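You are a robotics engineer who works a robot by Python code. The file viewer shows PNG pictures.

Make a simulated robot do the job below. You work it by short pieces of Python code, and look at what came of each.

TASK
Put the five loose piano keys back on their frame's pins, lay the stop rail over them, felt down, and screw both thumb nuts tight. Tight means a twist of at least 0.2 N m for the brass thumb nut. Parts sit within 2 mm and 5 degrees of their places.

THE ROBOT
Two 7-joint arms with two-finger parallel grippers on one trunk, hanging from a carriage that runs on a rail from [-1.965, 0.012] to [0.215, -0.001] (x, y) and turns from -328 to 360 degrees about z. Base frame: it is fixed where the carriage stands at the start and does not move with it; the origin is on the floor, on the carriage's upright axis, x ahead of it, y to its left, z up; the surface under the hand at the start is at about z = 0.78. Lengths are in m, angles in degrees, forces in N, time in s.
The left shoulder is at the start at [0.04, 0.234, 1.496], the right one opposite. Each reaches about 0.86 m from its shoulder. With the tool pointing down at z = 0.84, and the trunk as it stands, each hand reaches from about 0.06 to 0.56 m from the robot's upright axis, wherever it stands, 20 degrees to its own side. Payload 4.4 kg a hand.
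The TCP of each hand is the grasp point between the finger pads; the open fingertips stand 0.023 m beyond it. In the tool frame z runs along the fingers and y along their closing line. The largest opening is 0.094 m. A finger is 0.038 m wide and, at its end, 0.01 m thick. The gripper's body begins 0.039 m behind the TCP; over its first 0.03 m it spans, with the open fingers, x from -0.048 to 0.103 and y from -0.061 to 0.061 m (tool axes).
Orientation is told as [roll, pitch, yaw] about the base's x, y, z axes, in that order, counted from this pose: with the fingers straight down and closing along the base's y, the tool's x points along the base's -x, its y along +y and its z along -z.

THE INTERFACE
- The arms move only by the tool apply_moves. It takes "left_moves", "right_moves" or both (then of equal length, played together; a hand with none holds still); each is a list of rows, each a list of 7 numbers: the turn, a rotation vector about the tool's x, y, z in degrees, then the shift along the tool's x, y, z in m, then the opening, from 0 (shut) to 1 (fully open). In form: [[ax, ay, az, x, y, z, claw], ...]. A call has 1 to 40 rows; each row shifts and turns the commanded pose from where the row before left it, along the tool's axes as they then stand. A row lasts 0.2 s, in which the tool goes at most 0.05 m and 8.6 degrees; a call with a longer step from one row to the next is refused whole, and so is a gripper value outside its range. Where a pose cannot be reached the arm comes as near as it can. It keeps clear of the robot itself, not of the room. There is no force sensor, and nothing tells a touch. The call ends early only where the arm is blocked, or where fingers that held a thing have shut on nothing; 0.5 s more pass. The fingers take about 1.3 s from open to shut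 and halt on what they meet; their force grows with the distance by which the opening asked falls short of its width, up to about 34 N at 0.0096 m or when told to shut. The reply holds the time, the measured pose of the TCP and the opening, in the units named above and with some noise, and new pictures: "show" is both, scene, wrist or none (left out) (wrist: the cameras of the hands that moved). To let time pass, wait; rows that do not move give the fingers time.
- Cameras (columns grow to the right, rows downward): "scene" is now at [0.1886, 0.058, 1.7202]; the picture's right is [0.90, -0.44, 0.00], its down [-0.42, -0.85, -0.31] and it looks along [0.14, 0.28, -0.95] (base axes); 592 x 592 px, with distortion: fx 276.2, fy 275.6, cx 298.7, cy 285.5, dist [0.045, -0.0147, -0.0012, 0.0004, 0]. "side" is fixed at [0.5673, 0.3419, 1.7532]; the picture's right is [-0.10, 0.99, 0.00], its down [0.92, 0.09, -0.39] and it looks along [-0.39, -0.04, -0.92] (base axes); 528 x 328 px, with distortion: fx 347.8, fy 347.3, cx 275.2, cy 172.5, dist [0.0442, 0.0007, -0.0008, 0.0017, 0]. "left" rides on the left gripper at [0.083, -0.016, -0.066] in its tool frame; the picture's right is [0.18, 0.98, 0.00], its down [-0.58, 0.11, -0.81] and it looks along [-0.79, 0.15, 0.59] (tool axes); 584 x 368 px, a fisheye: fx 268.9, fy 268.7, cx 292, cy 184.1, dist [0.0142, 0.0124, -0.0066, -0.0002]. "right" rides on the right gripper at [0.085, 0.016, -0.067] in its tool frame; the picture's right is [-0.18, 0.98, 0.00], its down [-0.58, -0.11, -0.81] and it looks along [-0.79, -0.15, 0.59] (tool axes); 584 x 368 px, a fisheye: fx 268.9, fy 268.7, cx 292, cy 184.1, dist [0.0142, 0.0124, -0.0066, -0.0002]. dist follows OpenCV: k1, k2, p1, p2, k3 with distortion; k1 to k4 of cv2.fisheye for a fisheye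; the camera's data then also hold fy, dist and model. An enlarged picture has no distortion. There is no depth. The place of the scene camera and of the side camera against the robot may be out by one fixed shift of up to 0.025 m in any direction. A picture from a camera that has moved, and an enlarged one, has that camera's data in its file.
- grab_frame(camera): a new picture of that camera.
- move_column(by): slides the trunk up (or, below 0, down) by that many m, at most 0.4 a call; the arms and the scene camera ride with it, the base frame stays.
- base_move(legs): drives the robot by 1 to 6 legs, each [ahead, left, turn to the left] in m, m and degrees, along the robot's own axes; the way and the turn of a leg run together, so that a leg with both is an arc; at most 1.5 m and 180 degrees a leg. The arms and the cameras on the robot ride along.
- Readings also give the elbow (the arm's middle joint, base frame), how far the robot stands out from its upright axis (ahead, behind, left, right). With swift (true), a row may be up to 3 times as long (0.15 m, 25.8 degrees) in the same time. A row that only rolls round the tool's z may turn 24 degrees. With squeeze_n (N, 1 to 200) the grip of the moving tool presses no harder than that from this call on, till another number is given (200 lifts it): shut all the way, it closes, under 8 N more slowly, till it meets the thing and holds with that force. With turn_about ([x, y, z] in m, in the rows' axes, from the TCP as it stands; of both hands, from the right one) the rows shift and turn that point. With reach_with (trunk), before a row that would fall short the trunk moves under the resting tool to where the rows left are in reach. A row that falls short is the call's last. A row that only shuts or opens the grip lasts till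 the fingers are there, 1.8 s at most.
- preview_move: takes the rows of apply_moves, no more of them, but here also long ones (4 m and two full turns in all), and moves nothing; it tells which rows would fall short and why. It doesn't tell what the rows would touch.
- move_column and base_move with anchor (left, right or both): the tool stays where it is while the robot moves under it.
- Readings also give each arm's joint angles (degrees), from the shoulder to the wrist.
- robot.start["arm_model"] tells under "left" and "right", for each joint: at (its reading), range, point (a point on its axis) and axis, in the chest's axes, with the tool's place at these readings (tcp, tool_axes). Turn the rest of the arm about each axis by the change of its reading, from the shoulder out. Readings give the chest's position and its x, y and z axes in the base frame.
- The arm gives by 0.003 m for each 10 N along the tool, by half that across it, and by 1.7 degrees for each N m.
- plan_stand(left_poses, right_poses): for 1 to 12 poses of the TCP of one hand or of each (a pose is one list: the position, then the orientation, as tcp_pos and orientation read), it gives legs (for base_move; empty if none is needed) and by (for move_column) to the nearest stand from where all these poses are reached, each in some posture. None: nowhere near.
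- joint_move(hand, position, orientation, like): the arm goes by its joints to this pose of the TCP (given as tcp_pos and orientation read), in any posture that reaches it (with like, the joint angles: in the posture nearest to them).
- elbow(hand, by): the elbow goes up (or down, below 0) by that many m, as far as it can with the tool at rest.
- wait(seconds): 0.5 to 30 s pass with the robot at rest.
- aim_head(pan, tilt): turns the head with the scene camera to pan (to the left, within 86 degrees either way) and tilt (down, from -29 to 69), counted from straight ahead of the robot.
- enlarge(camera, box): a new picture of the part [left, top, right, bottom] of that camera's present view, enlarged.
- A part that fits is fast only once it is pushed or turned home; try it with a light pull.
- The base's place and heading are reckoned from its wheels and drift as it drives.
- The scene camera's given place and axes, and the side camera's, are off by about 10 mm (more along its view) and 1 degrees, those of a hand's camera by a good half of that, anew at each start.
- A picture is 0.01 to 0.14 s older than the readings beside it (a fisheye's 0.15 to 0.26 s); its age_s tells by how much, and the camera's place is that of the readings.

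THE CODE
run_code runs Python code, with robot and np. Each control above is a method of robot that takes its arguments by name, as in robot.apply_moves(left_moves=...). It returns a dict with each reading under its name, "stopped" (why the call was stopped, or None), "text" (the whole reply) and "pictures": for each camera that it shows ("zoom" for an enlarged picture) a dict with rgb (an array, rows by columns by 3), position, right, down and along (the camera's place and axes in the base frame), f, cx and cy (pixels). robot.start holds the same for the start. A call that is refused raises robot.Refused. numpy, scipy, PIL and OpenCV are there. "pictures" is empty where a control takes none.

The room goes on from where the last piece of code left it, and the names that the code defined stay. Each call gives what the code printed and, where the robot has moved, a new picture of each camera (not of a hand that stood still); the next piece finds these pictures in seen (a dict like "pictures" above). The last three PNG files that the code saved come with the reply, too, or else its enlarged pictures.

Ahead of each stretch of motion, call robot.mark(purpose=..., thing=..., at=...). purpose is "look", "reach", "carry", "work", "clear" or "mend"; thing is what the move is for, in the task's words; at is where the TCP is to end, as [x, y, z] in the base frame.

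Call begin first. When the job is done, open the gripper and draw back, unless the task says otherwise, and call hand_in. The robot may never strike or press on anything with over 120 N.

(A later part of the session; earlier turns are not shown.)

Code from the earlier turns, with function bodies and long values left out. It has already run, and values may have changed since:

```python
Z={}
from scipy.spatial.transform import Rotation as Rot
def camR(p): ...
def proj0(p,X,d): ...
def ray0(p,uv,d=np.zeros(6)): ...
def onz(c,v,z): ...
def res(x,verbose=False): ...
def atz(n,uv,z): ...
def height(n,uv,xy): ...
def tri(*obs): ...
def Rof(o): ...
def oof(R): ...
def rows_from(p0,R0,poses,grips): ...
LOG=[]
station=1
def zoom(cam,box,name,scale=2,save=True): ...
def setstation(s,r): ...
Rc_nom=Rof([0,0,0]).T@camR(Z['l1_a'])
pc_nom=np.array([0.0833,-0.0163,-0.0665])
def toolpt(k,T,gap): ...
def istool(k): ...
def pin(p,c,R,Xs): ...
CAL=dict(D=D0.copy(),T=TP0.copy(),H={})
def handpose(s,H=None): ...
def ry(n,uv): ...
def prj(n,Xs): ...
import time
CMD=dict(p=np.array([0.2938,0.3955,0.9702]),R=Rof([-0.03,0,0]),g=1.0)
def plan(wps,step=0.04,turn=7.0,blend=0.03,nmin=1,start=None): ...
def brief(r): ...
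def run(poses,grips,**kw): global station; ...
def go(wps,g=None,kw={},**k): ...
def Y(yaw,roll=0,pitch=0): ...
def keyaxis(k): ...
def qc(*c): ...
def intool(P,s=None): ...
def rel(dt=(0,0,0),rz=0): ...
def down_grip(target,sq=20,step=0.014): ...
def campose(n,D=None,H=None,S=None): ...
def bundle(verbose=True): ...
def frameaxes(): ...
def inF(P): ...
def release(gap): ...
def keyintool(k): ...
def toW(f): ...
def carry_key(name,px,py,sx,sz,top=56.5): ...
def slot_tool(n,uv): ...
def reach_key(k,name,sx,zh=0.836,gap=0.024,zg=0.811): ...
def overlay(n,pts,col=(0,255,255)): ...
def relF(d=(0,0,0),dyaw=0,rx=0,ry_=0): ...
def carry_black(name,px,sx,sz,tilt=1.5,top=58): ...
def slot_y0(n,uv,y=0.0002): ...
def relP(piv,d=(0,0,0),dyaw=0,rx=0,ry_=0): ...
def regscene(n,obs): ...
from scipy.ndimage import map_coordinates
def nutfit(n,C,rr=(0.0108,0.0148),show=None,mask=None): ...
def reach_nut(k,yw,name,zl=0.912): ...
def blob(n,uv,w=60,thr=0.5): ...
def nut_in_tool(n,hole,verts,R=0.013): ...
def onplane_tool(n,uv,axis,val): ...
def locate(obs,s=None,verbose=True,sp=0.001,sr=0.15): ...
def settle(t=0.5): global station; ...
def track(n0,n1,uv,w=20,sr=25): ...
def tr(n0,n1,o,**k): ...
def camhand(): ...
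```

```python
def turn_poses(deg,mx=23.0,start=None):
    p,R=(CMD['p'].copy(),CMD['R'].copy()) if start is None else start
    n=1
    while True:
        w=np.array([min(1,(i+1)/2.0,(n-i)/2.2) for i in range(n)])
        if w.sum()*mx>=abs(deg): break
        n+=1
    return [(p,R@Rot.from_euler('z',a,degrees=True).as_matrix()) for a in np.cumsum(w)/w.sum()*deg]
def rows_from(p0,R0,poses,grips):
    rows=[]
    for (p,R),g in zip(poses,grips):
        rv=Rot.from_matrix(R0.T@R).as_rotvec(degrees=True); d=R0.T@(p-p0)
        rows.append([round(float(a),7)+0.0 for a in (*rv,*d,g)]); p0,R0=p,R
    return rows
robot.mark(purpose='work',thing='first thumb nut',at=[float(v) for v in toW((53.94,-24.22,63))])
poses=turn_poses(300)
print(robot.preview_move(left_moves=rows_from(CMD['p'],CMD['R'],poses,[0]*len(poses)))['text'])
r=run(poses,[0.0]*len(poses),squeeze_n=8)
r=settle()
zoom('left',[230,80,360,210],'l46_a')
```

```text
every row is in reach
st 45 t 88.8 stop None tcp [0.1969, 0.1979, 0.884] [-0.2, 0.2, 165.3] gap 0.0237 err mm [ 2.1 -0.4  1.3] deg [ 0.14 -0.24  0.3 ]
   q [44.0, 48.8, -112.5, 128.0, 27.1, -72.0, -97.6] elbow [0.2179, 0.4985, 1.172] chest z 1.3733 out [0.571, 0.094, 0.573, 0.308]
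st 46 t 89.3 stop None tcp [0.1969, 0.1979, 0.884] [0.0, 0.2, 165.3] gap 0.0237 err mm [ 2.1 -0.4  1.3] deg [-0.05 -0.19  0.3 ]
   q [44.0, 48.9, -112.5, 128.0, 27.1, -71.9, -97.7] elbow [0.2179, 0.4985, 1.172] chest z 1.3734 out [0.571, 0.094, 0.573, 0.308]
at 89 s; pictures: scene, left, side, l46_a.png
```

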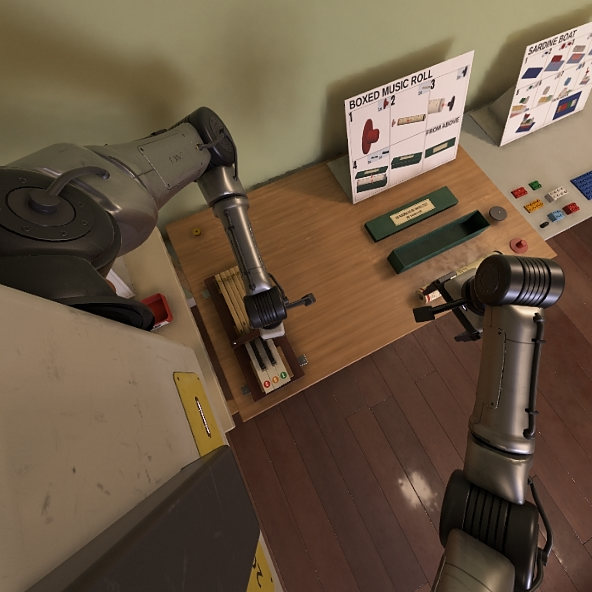

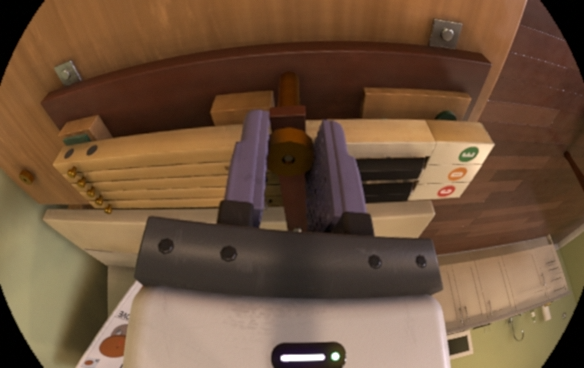

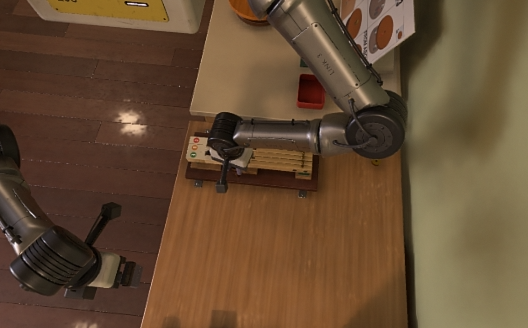

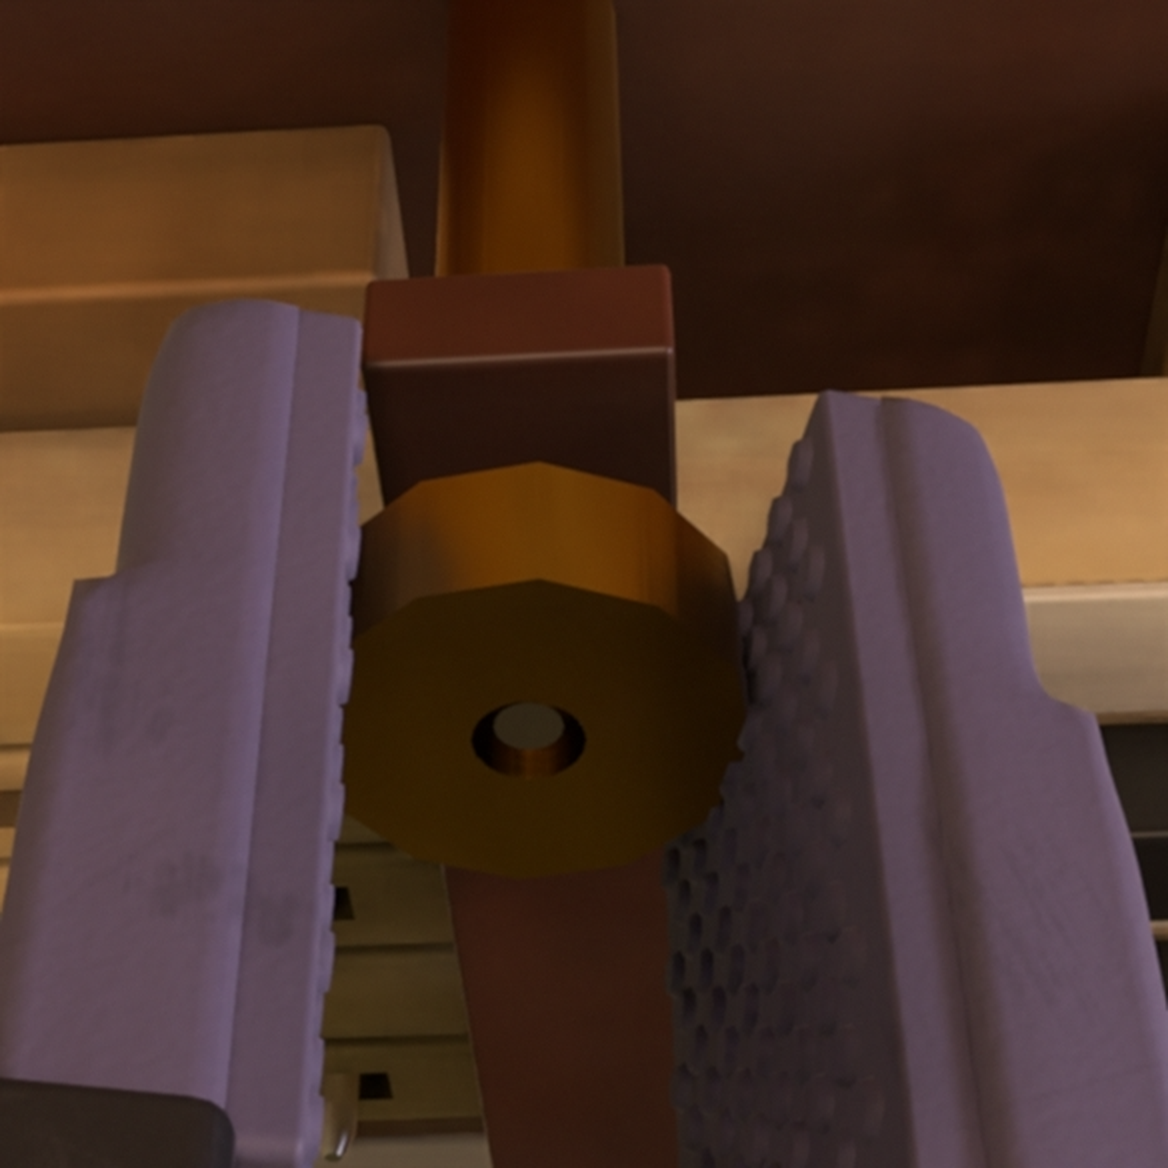

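```python
print([l for l in LOG[-2]['text'].split('\n') if 'allow' in l])
def twist(deg,sq=None,mx=23.0):
    poses=turn_poses(deg,mx)
    return run(poses,[0.0]*len(poses),**({} if sq is None else dict(squeeze_n=sq)))
poses=turn_poses(60); print(robot.preview_move(left_moves=rows_from(CMD['p'],CMD['R'],poses,[0]*len(poses)))['text'])
r=twist(60)
zoom('left',[230,80,360,210],'l47_a',1.2)
r=release(0.034)
poses=turn_poses(-360); print(robot.preview_move(left_moves=rows_from(CMD['p'],CMD['R'],poses,[CMD['g']]*len(poses)))['text'])
r=run(poses,[CMD['g']]*len(poses))
r=settle()
zoom('left',[230,80,360,210],'l50_a')
```

```text
["left joints allow a turn about the tool's z of: [100.0, -360.0]"]
every row is in reach
st 47 t 90.4 stop None tcp [0.1966, 0.1976, 0.8837] [0.2, -0.2, 105.1] gap 0.0238 err mm [ 1.8 -0.7  1. ] deg [0.14 0.25 0.1 ]
   q [58.9, 42.3, -131.1, 127.7, 27.6, -65.2, -144.9] elbow [0.2815, 0.4661, 1.2072] chest z 1.3757 out [0.571, 0.094, 0.55, 0.308]
st 48 t 91.2 stop None tcp [0.1953, 0.1981, 0.883] [0.2, -0.2, 105.1] gap 0.0339 err mm [ 0.5 -0.2  0.3] deg [0.14 0.25 0.1 ]
   q [58.8, 42.3, -131.1, 127.7, 27.5, -65.2, -144.9] elbow [0.2815, 0.4661, 1.2072] chest z 1.3758 out [0.571, 0.094, 0.55, 0.308]
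every row is in reach
st 49 t 95.0 stop None tcp [0.195, 0.1963, 0.8842] [0.3, 0.2, 105.5] gap 0.0339 err mm [ 0.2 -2.   1.5] deg [-0.27  0.24  0.5 ]
   q [-22.6, 27.5, -28.2, 127.7, 11.5, -94.4, 143.4] elbow [-0.0629, 0.392, 1.0518] chest z 1.3757 out [0.571, 0.141, 0.472, 0.308]
st 50 t 95.5 stop None tcp [0.195, 0.1962, 0.8842] [0.3, 0.0, 105.0] gap 0.0339 err mm [ 0.2 -2.1  1.5] deg [-0.08  0.29  0.  ]
   q [-22.5, 27.5, -28.3, 127.7, 11.4, -94.4, 143.3] elbow [-0.0629, 0.392, 1.0518] chest z 1.3757 out [0.57, 0.14, 0.472, 0.308]
at 95 s; pictures: scene, left, side, l47_a.png, l50_a.png
```

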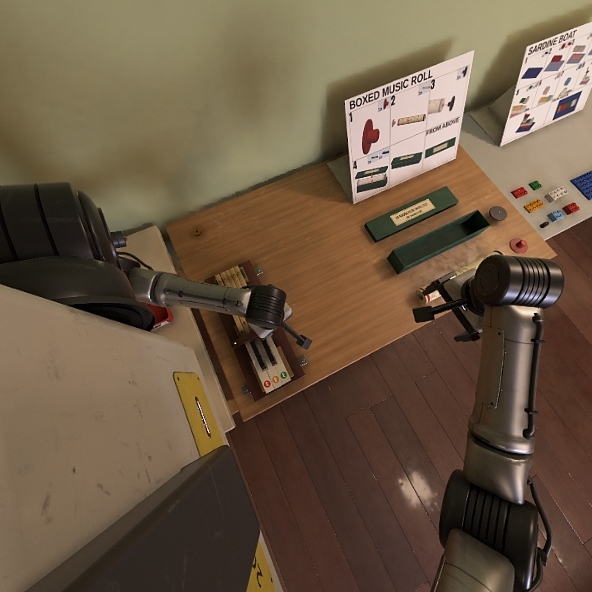

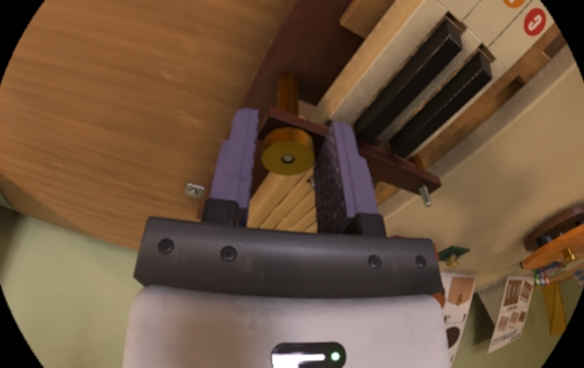

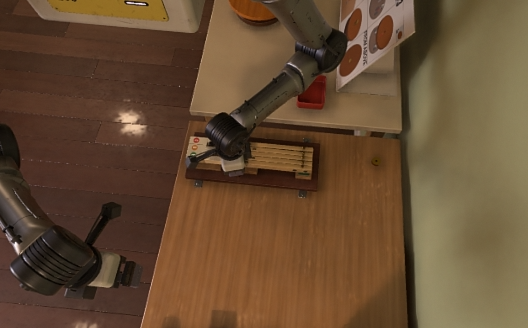

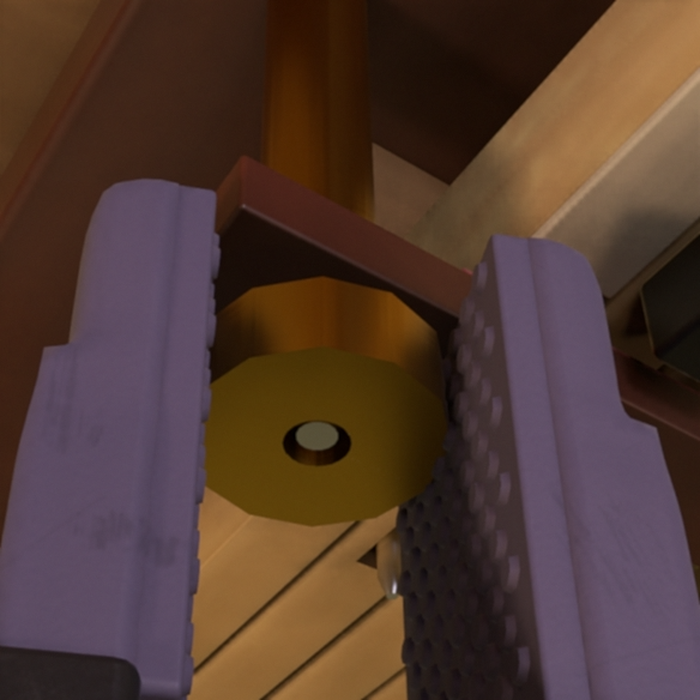

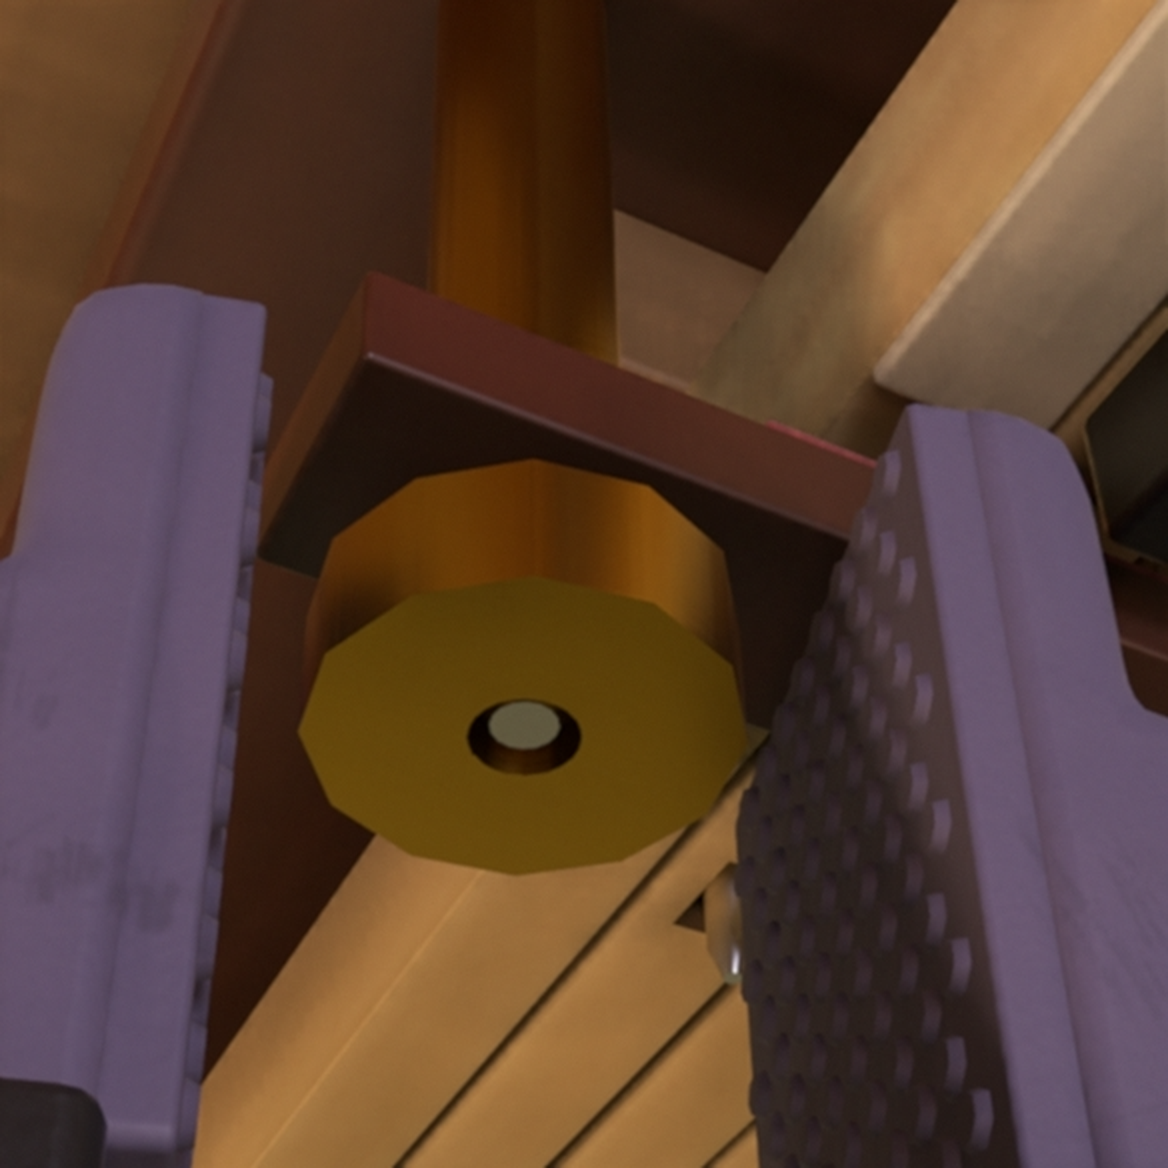

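```python
def grip_twist(deg,sq=8,mx=23.0):
    poses=[(CMD['p'].copy(),CMD['R'].copy())]+turn_poses(deg,mx)
    return run(poses,[0.0]*len(poses),squeeze_n=sq)
r=grip_twist(360)
zoom('left',[230,80,360,210],'l51_a')
```

```text
st 51 t 100.7 stop None tcp [0.1955, 0.1974, 0.8823] [0.0, 0.0, 105.3] gap 0.0242 err mm [ 0.7 -0.9 -0.4] deg [0.  0.  0.3]
   q [59.0, 42.2, -131.3, 127.7, 27.3, -65.2, -144.4] elbow [0.279, 0.4665, 1.2091] chest z 1.3754 out [0.57, 0.094, 0.549, 0.308]
at 101 s; pictures: scene, left, side, l51_a.png
```

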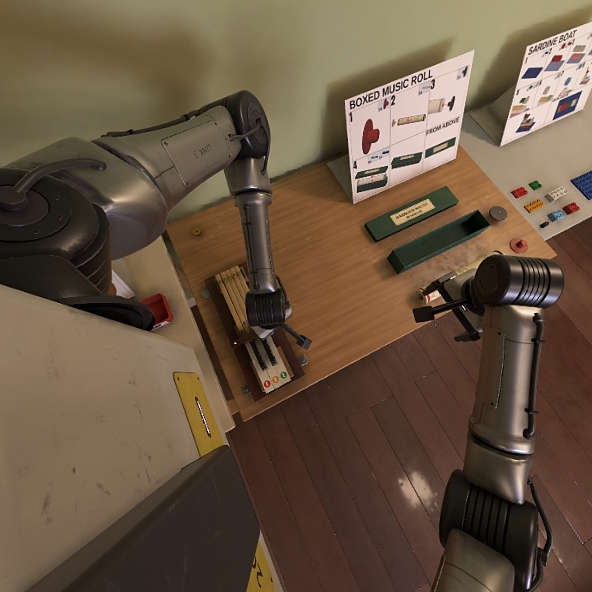

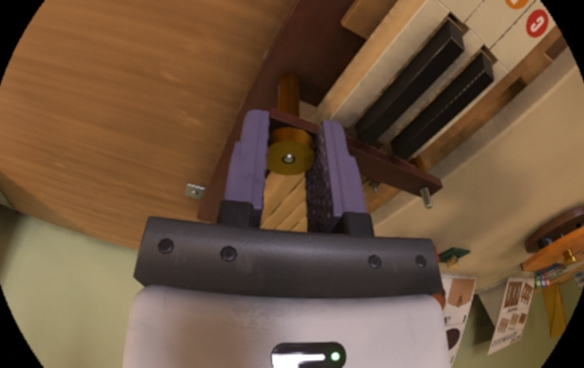

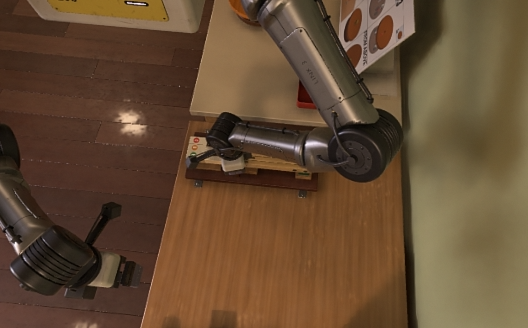

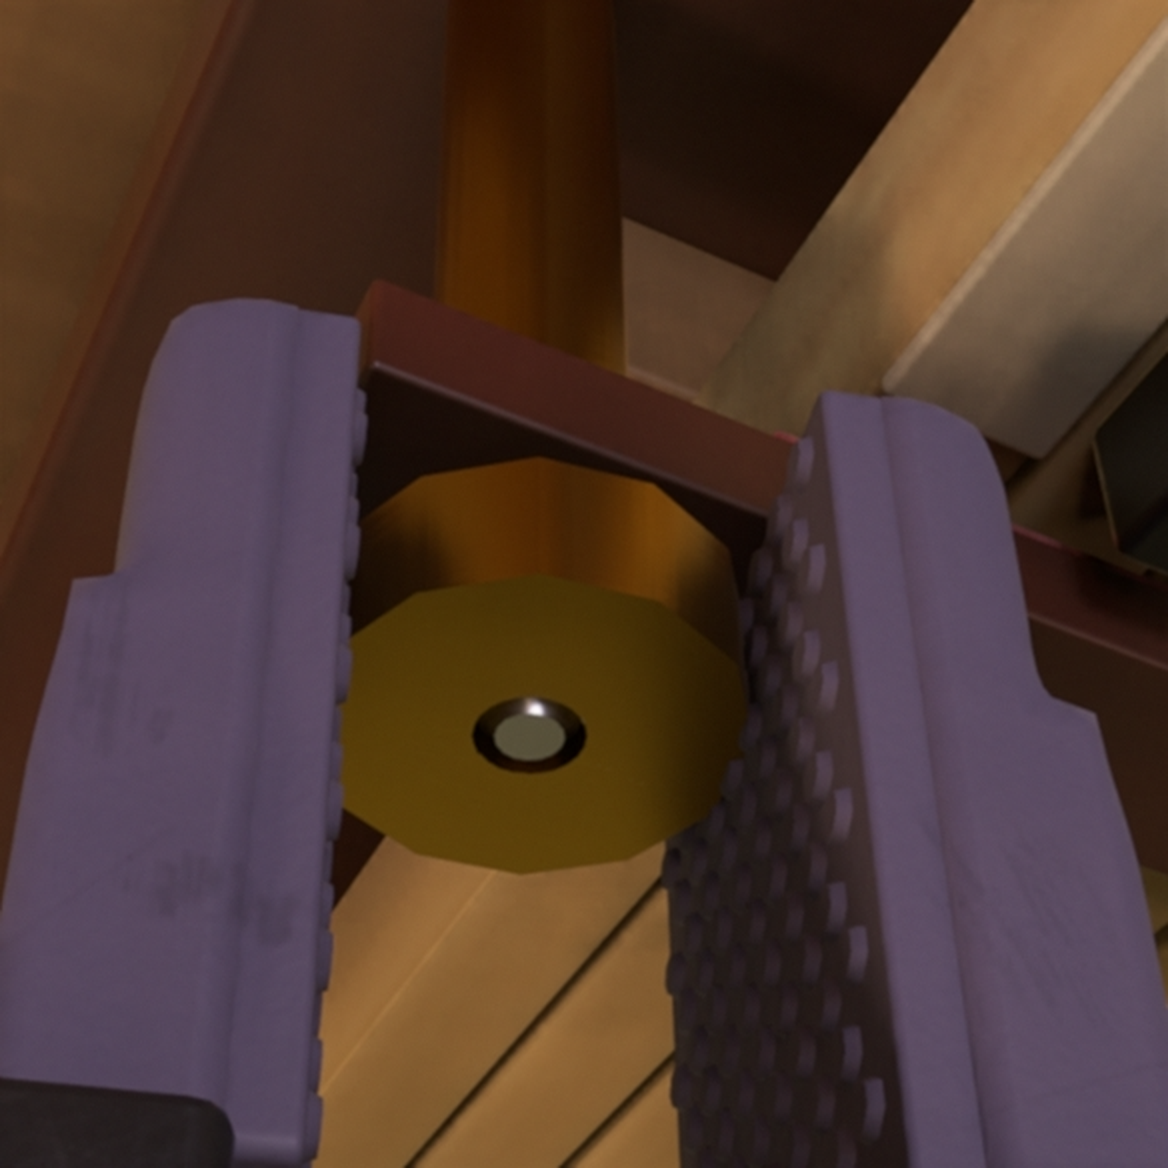

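```python
from scipy.ndimage import gaussian_filter
from scipy.optimize import minimize
def nutangle(n,z0=0.0128):
    img=np.log(Z[n]['rgb'].astype(float)+8); img=np.stack([gaussian_filter(img[...,i],0.8) for i in range(3)],-1)
    d=CAL['D'][2]; c=pc_nom+d[:3]; R=Rot.from_rotvec(d[3:]).as_matrix()@Rc_nom
    ts=np.linspace(0.03,0.97,10)
    def score(q):
        a,dx,dy=q; th=np.radians(a+30*np.arange(13)); V=0.013*np.c_[np.cos(th),np.sin(th)]
        P=(V[:-1,None]*(1-ts[None,:,None])+V[1:,None]*ts[None,:,None]).reshape(-1,2); tot=0
        for z,m in ((z0,np.abs(P[:,1])<0.0105),(z0+0.009,(np.abs(P[:,1])<0.0105)&(P[:,0]>0))):
            Q=P[m]; vals=[]
            for k in (0.985,1.015):
                uv=pin(Z[n],c,R,np.c_[Q*k+[dx/1000,dy/1000],np.full(len(Q),z)])
                vals.append(np.stack([map_coordinates(img[...,i],[uv[:,1]-.5,uv[:,0]-.5],order=1) for i in range(3)],-1))
            tot+=np.sqrt(np.linalg.norm(vals[0]-vals[1],axis=1)).mean()
        return -tot
    best=min(((score((a,dx,dy)),a,dx,dy) for a in np.arange(0,30,3.) for dx in np.arange(-1.5,2.6,0.25) for dy in (-0.4,0,0.4)))
    so=minimize(score,best[1:],method='Nelder-Mead',options=dict(xatol=0.02,fatol=1e-5,initial_simplex=np.array(best[1:])+np.array([[0,0,0],[1.5,0,0],[0,.15,0],[0,0,.15]])))
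    return round(so.x[0]%30,1),so.x[1:].round(2),round(-so.fun,2)
for n in ('l36_a','l37_a','l44_a','l46_a','l47_a','l50_a','l51_a'): t=time.time(); print(n,nutangle(n),round(time.time()-t,2))
```

```text
l36_a (np.float64(15.5), array([-0.61,  0.09]), np.float64(1.44)) 0.24
l37_a (np.float64(22.8), array([-0.72,  0.09]), np.float64(1.62)) 0.17
l44_a (np.float64(25.0), array([-0.11,  0.01]), np.float64(1.82)) 0.19
l46_a (np.float64(21.2), array([-1.17,  0.22]), np.float64(1.53)) 0.16
l47_a (np.float64(22.1), array([-1.  ,  0.25]), np.float64(1.49)) 0.16
l50_a (np.float64(22.0), array([-0.91, -0.05]), np.float64(1.53)) 0.16
l51_a (np.float64(21.2), array([-0.71,  0.21]), np.float64(1.56)) 0.16
at 101 s; pictures: none, as the robot has not moved
```

```python
def rewind(deg=360):
    poses=[(CMD['p'].copy(),CMD['R'].copy())]+turn_poses(-deg)
    return run(poses,[0.034/0.094]*len(poses))
def nutcheck(save=True,sc=1.5):
    n='n%d'%station; zoom('left',[230,80,360,210],n,sc,save=save); a=nutangle(n); print('   nut',n,a); return a[0]
def run_down(chunks,ref=21.7):
    for i,c in enumerate(chunks):
        r=grip_twist(c) if CMD['g']>0 else twist(c)
        a=nutcheck()
        if r['stopped'] or abs((a-ref+15)%30-15)>2.2 or r['left_finger_gap']>0.0246: return True
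    return False
r=rewind()
print('seated',run_down([120,120,120]))
```

```text
st 52 t 105.2 stop None tcp [0.1953, 0.1972, 0.8829] [0.3, -0.1, 105.5] gap 0.0336 err mm [ 0.5 -1.1  0.2] deg [0.02 0.32 0.5 ]
   q [-22.3, 28.0, -28.8, 127.6, 11.6, -94.2, 144.1] elbow [-0.0632, 0.397, 1.0532] chest z 1.376 out [0.57, 0.139, 0.475, 0.308]
st 53 t 108.2 stop None tcp [0.1958, 0.1976, 0.8824] [-0.1, 0.1, -14.9] gap 0.0236 err mm [ 1.  -0.7 -0.3] deg [-0.07  0.12  0.1 ]
   q [3.9, 48.1, -64.5, 127.7, 22.6, -84.2, 54.7] elbow [0.0712, 0.4935, 1.1061] chest z 1.3753 out [0.57, 0.094, 0.572, 0.308]
   nut n53 (np.float64(21.0), array([-0.12,  0.09]), np.float64(1.96))
st 54 t 109.9 stop None tcp [0.197, 0.1977, 0.8823] [-0.3, 0.1, -134.9] gap 0.0236 err mm [ 2.2 -0.6 -0.4] deg [0.28 0.14 0.1 ]
   q [30.6, 50.8, -96.4, 127.5, 26.6, -76.5, -47.3] elbow [0.1679, 0.5046, 1.1492] chest z 1.3758 out [0.571, 0.094, 0.575, 0.308]
   nut n54 (np.float64(21.3), array([-0.05,  0.16]), np.float64(1.71))
st 55 t 111.7 stop None tcp [0.1968, 0.1976, 0.8823] [0.2, 0.0, 104.9] gap 0.0236 err mm [ 2.  -0.7 -0.4] deg [-0.05  0.19 -0.1 ]
   q [58.9, 42.2, -131.3, 127.6, 27.2, -65.0, -144.8] elbow [0.2811, 0.4685, 1.2071] chest z 1.3756 out [0.571, 0.094, 0.549, 0.308]
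   nut n55 (np.float64(21.4), array([0.4 , 0.02]), np.float64(1.76))
seated False
at 112 s; pictures: scene, side, n53.png, n54.png, n55.png
```

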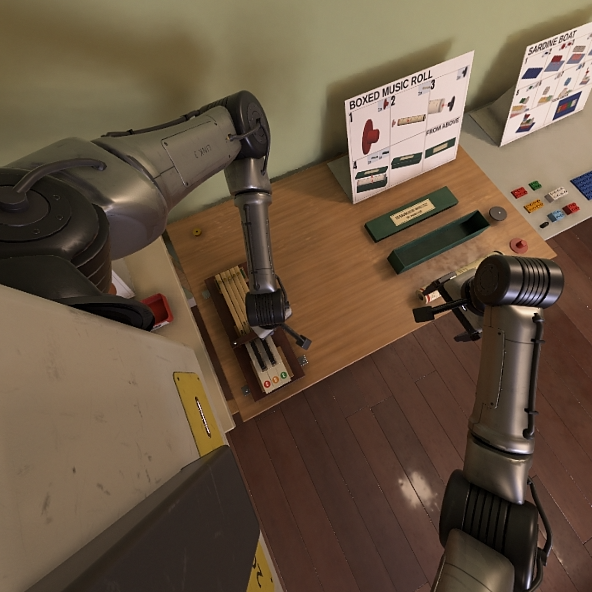

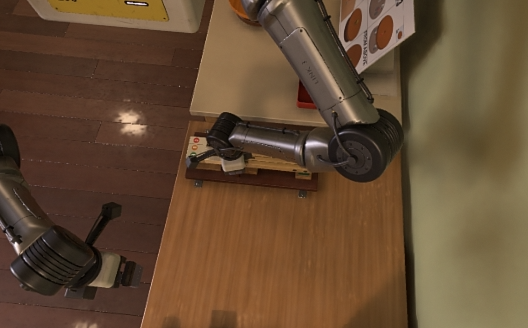

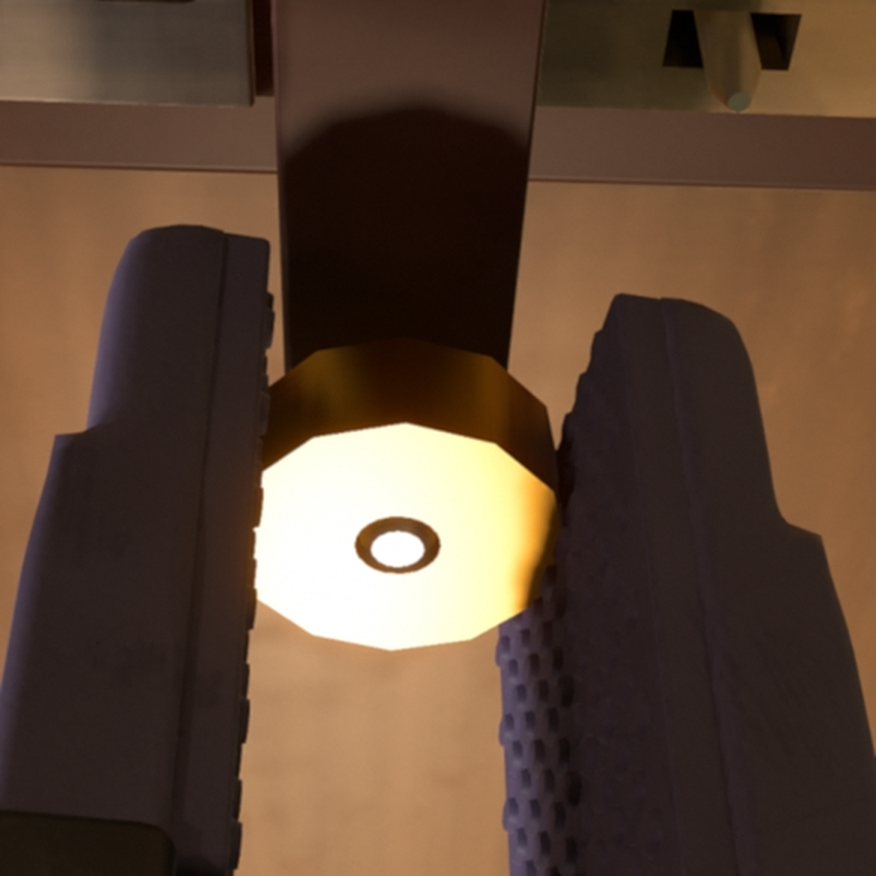

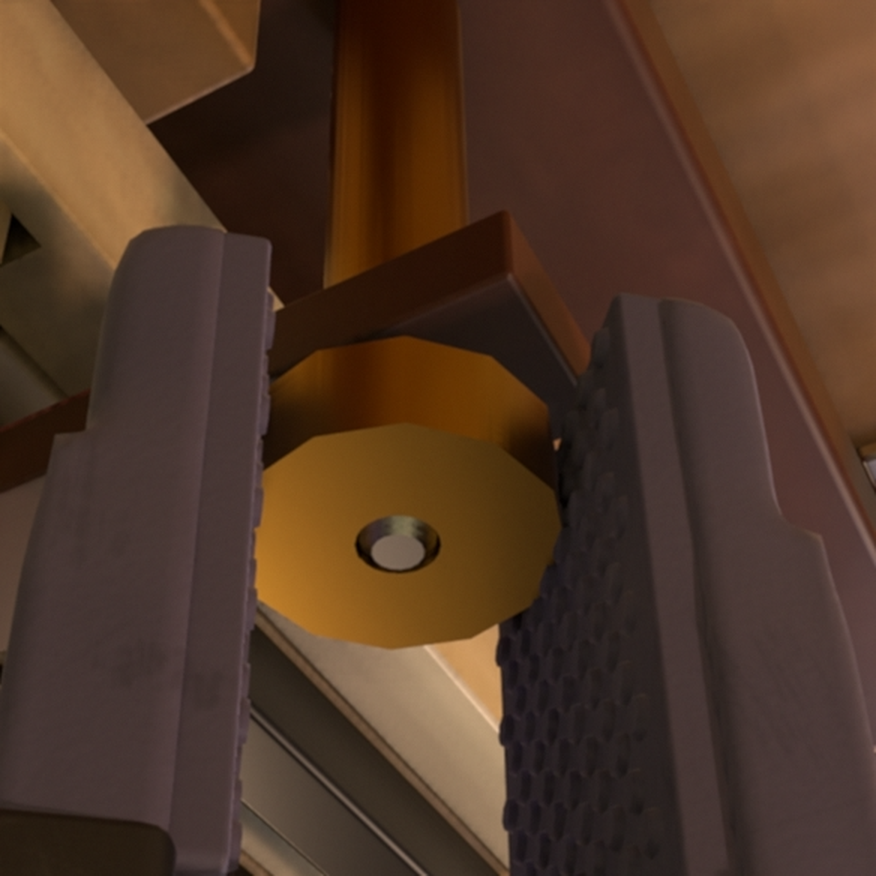

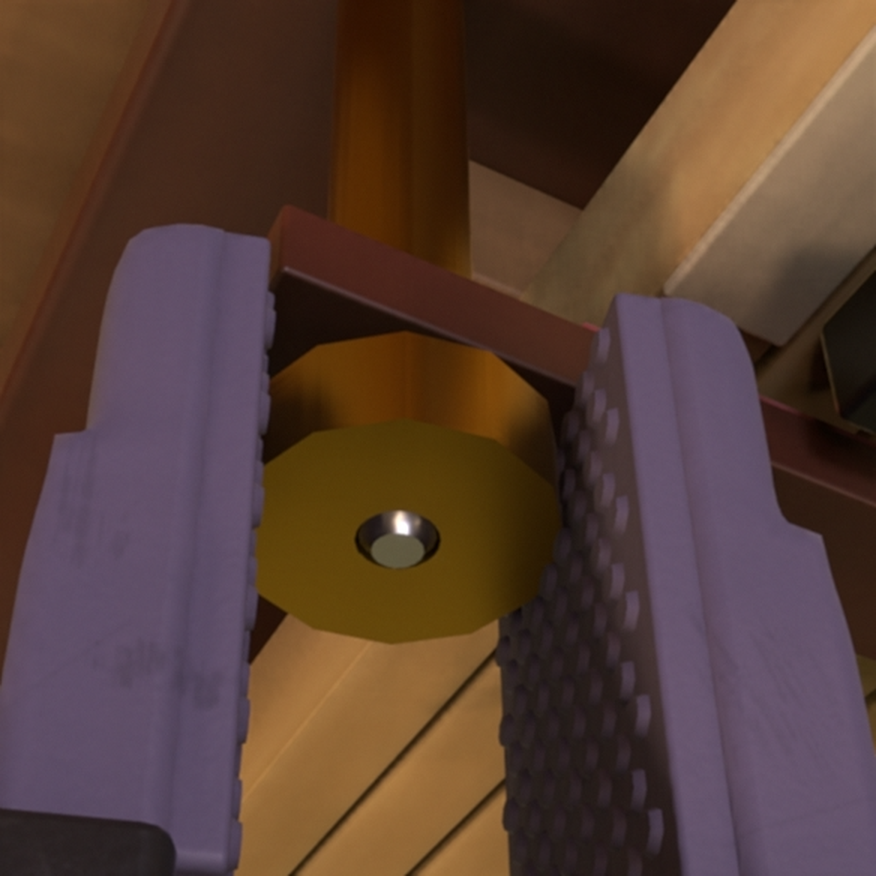

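```python
def rewind(deg=360,dz=0.001):
    poses=[(CMD['p'].copy(),CMD['R'].copy())]+turn_poses(-(deg-6))
    p,R=poses[-1]; poses.append((p-[0,0,dz],R@Rot.from_euler('z',-6,degrees=True).as_matrix()))
    return run(poses,[0.034/0.094]*len(poses))
r=rewind(dz=0.0013)
print('seated',run_down([90,90,90,90]))
```

```text
st 56 t 116.4 stop None tcp [0.1951, 0.198, 0.8834] [0.0, -0.3, 105.4] gap 0.0337 err mm [ 0.3 -0.3  2. ] deg [0.29 0.08 0.4 ]
   q [-22.5, 27.8, -28.8, 127.5, 11.0, -94.1, 144.0] elbow [-0.0651, 0.3958, 1.0494] chest z 1.3761 out [0.571, 0.14, 0.474, 0.308]
st 57 t 119.2 stop None tcp [0.1955, 0.1981, 0.883] [0.0, -0.1, 15.0] gap 0.024 err mm [ 0.7 -0.2  1.6] deg [ 0.03 -0.1   0.  ]
   q [-2.6, 45.6, -56.6, 127.5, 20.8, -86.3, 79.2] elbow [0.0456, 0.483, 1.0915] chest z 1.3756 out [0.571, 0.094, 0.563, 0.308]
   nut n57 (np.float64(21.2), array([-0.14,  0.17]), np.float64(1.67))
st 58 t 120.7 stop None tcp [0.1954, 0.1971, 0.8803] [0.1, 0.3, -74.9] gap 0.024 err mm [ 0.6 -1.2 -1.1] deg [ 0.32 -0.02  0.1 ]
   q [17.9, 50.7, -81.6, 127.4, 24.7, -80.0, 4.6] elbow [0.121, 0.505, 1.1305] chest z 1.376 out [0.571, 0.094, 0.575, 0.308]
   nut n58 (np.float64(21.2), array([-0.13,  0.18]), np.float64(1.92))
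st 59 t 122.2 stop None tcp [0.1955, 0.1969, 0.8802] [-0.2, 0.4, -164.8] gap 0.024 err mm [ 0.7 -1.4 -1.2] deg [ 0.3  -0.33  0.2 ]
   q [38.0, 49.8, -105.5, 127.4, 26.5, -73.7, -71.9] elbow [0.1958, 0.5005, 1.1647] chest z 1.3762 out [0.571, 0.094, 0.575, 0.308]
   nut n59 (np.float64(21.7), array([0.06, 0.17]), np.float64(1.55))
st 60 t 123.7 stop None tcp [0.1955, 0.1969, 0.8801] [0.0, -0.1, 105.3] gap 0.024 err mm [ 0.7 -1.4 -1.3] deg [0.1  0.03 0.3 ]
   q [58.5, 42.2, -131.0, 127.3, 27.2, -65.2, -144.7] elbow [0.2779, 0.4684, 1.2049] chest z 1.3762 out [0.571, 0.094, 0.549, 0.308]
   nut n60 (np.float64(21.5), array([0.25, 0.05]), np.float64(1.64))
seated False
at 124 s; pictures: scene, side, n58.png, n59.png, n60.png
```

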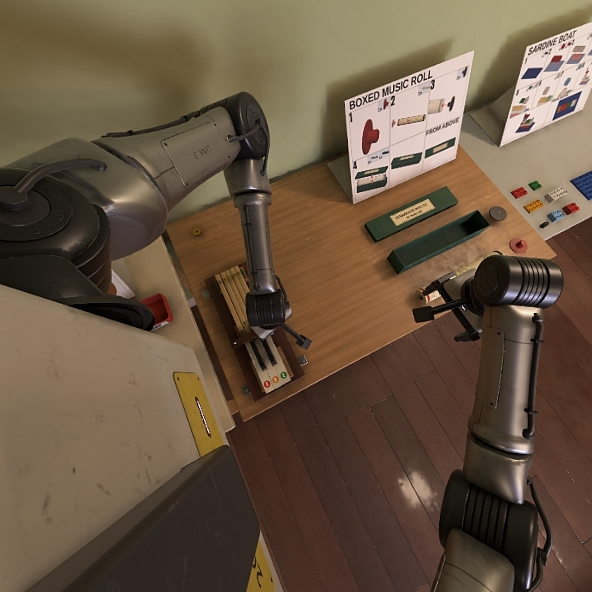

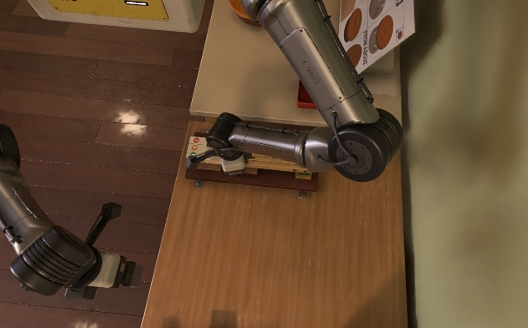

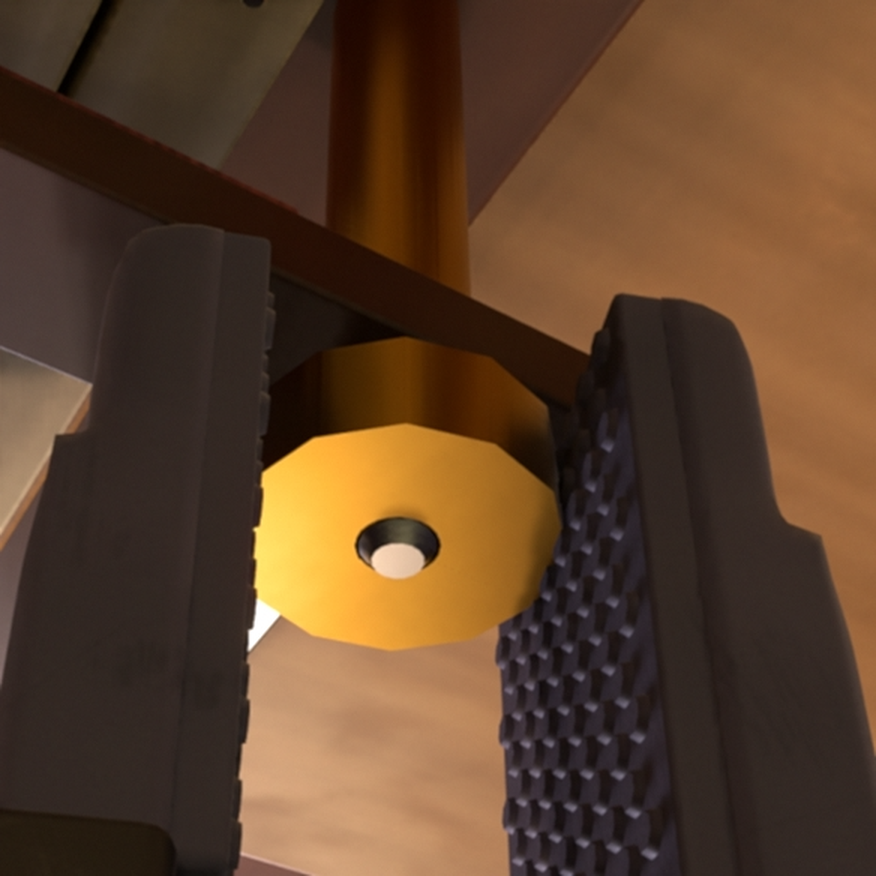

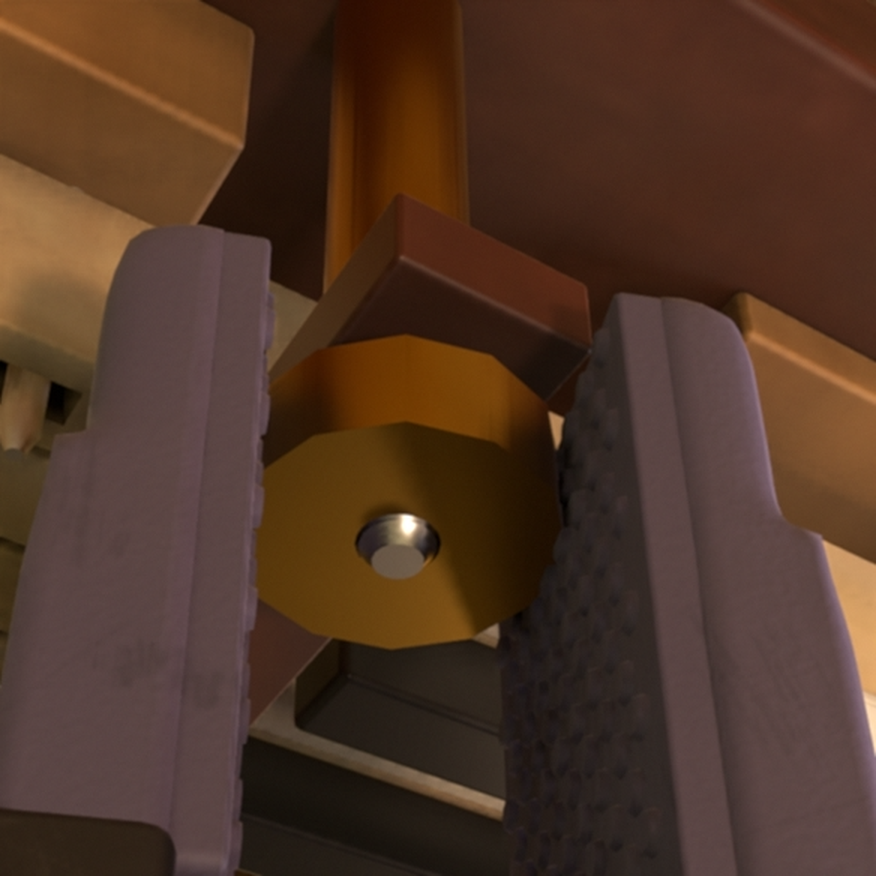

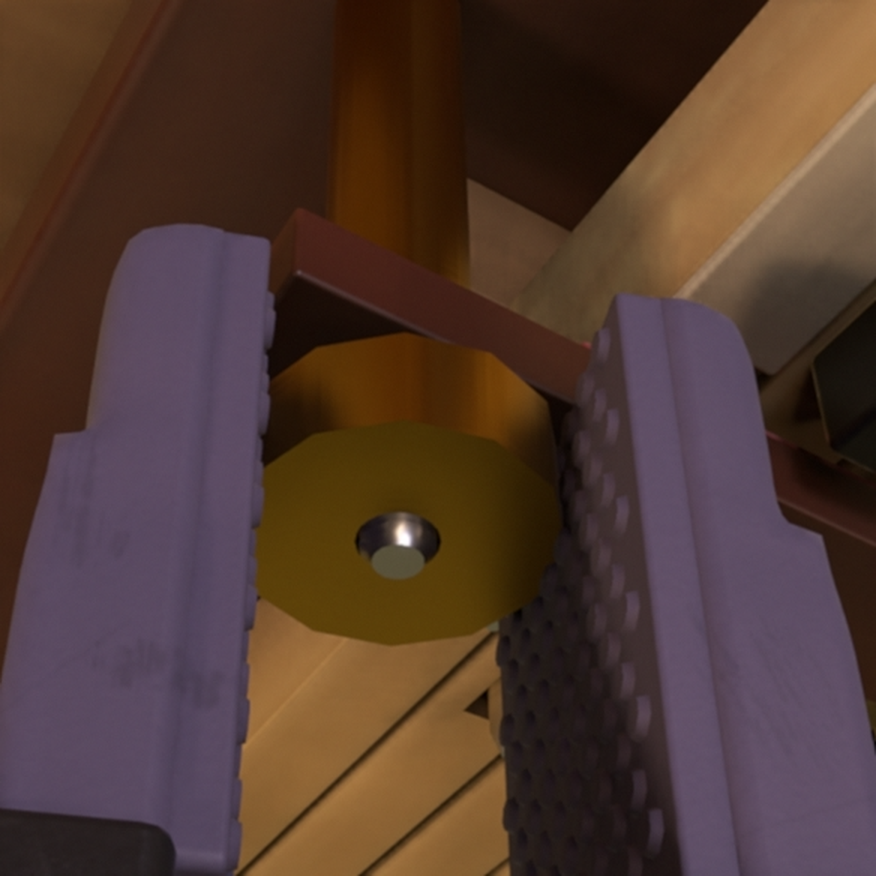

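```python
r=rewind(dz=0.0007)
print('seated',run_down([50,70,80,80,80]))
```

```text
st 61 t 128.3 stop None tcp [0.1949, 0.1971, 0.8809] [0.5, -0.1, 105.4] gap 0.0336 err mm [ 0.1 -1.2  0.2] deg [-0.03  0.51  0.4 ]
   q [-22.0, 28.4, -29.4, 127.2, 11.8, -93.8, 144.6] elbow [-0.0595, 0.3979, 1.0546] chest z 1.3758 out [0.57, 0.137, 0.477, 0.308]
st 62 t 131.1 stop None tcp [0.1947, 0.1974, 0.8818] [0.0, -0.1, 55.0] gap 0.0244 err mm [-0.1 -0.9  1.1] deg [ 0.08 -0.06  0.  ]
   q [-12.0, 39.7, -44.4, 127.6, 17.3, -89.7, 109.7] elbow [-0.0004, 0.4552, 1.0758] chest z 1.3747 out [0.57, 0.094, 0.538, 0.308]
   nut n62 (np.float64(10.1), array([-0.67,  0.2 ]), np.float64(1.58))
seated True
at 131 s; pictures: scene, left, side, n62.png
```

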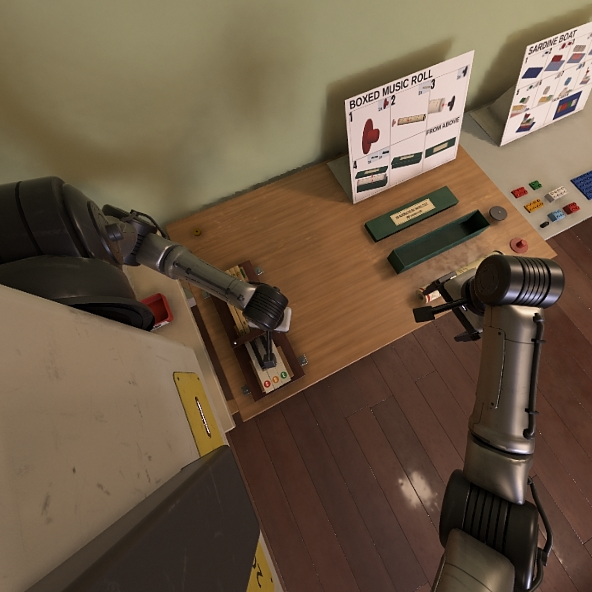

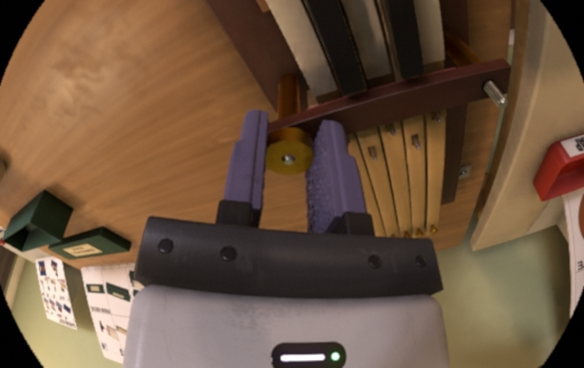

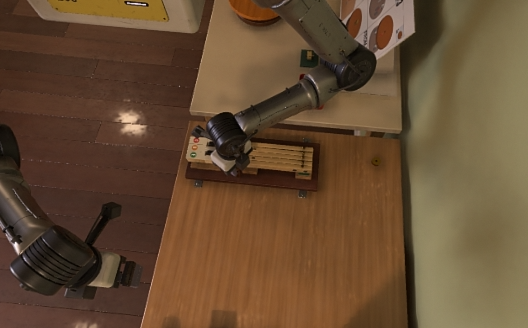

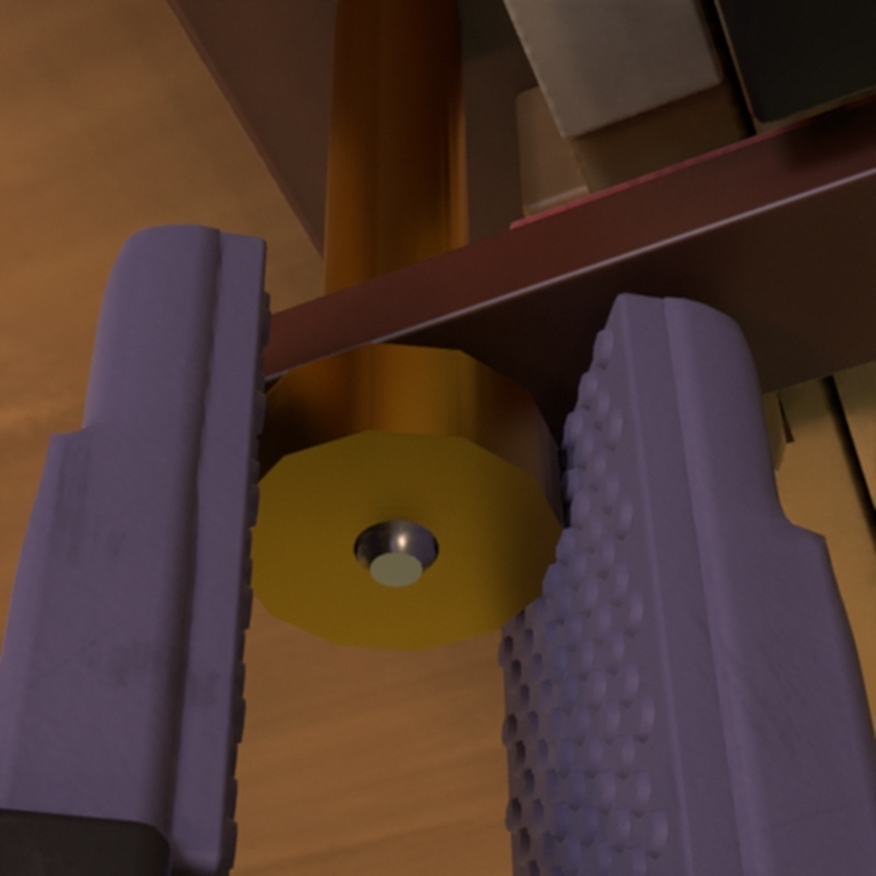

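```python
r=settle()
a=nutcheck()
zoom('left',[340,20,540,220],'l63_b')
```

```text
st 63 t 131.6 stop None tcp [0.1947, 0.1974, 0.8818] [0.0, -0.1, 55.0] gap 0.0244 err mm [-0.1 -0.9  1.1] deg [ 0.08 -0.06  0.  ]
   q [-12.0, 39.7, -44.4, 127.6, 17.3, -89.7, 109.7] elbow [-0.0004, 0.4552, 1.0758] chest z 1.3747 out [0.57, 0.094, 0.538, 0.308]
   nut n63 (np.float64(10.7), array([-0.65,  0.17]), np.float64(1.56))
at 132 s; pictures: scene, side, n63.png, l63_b.png
```

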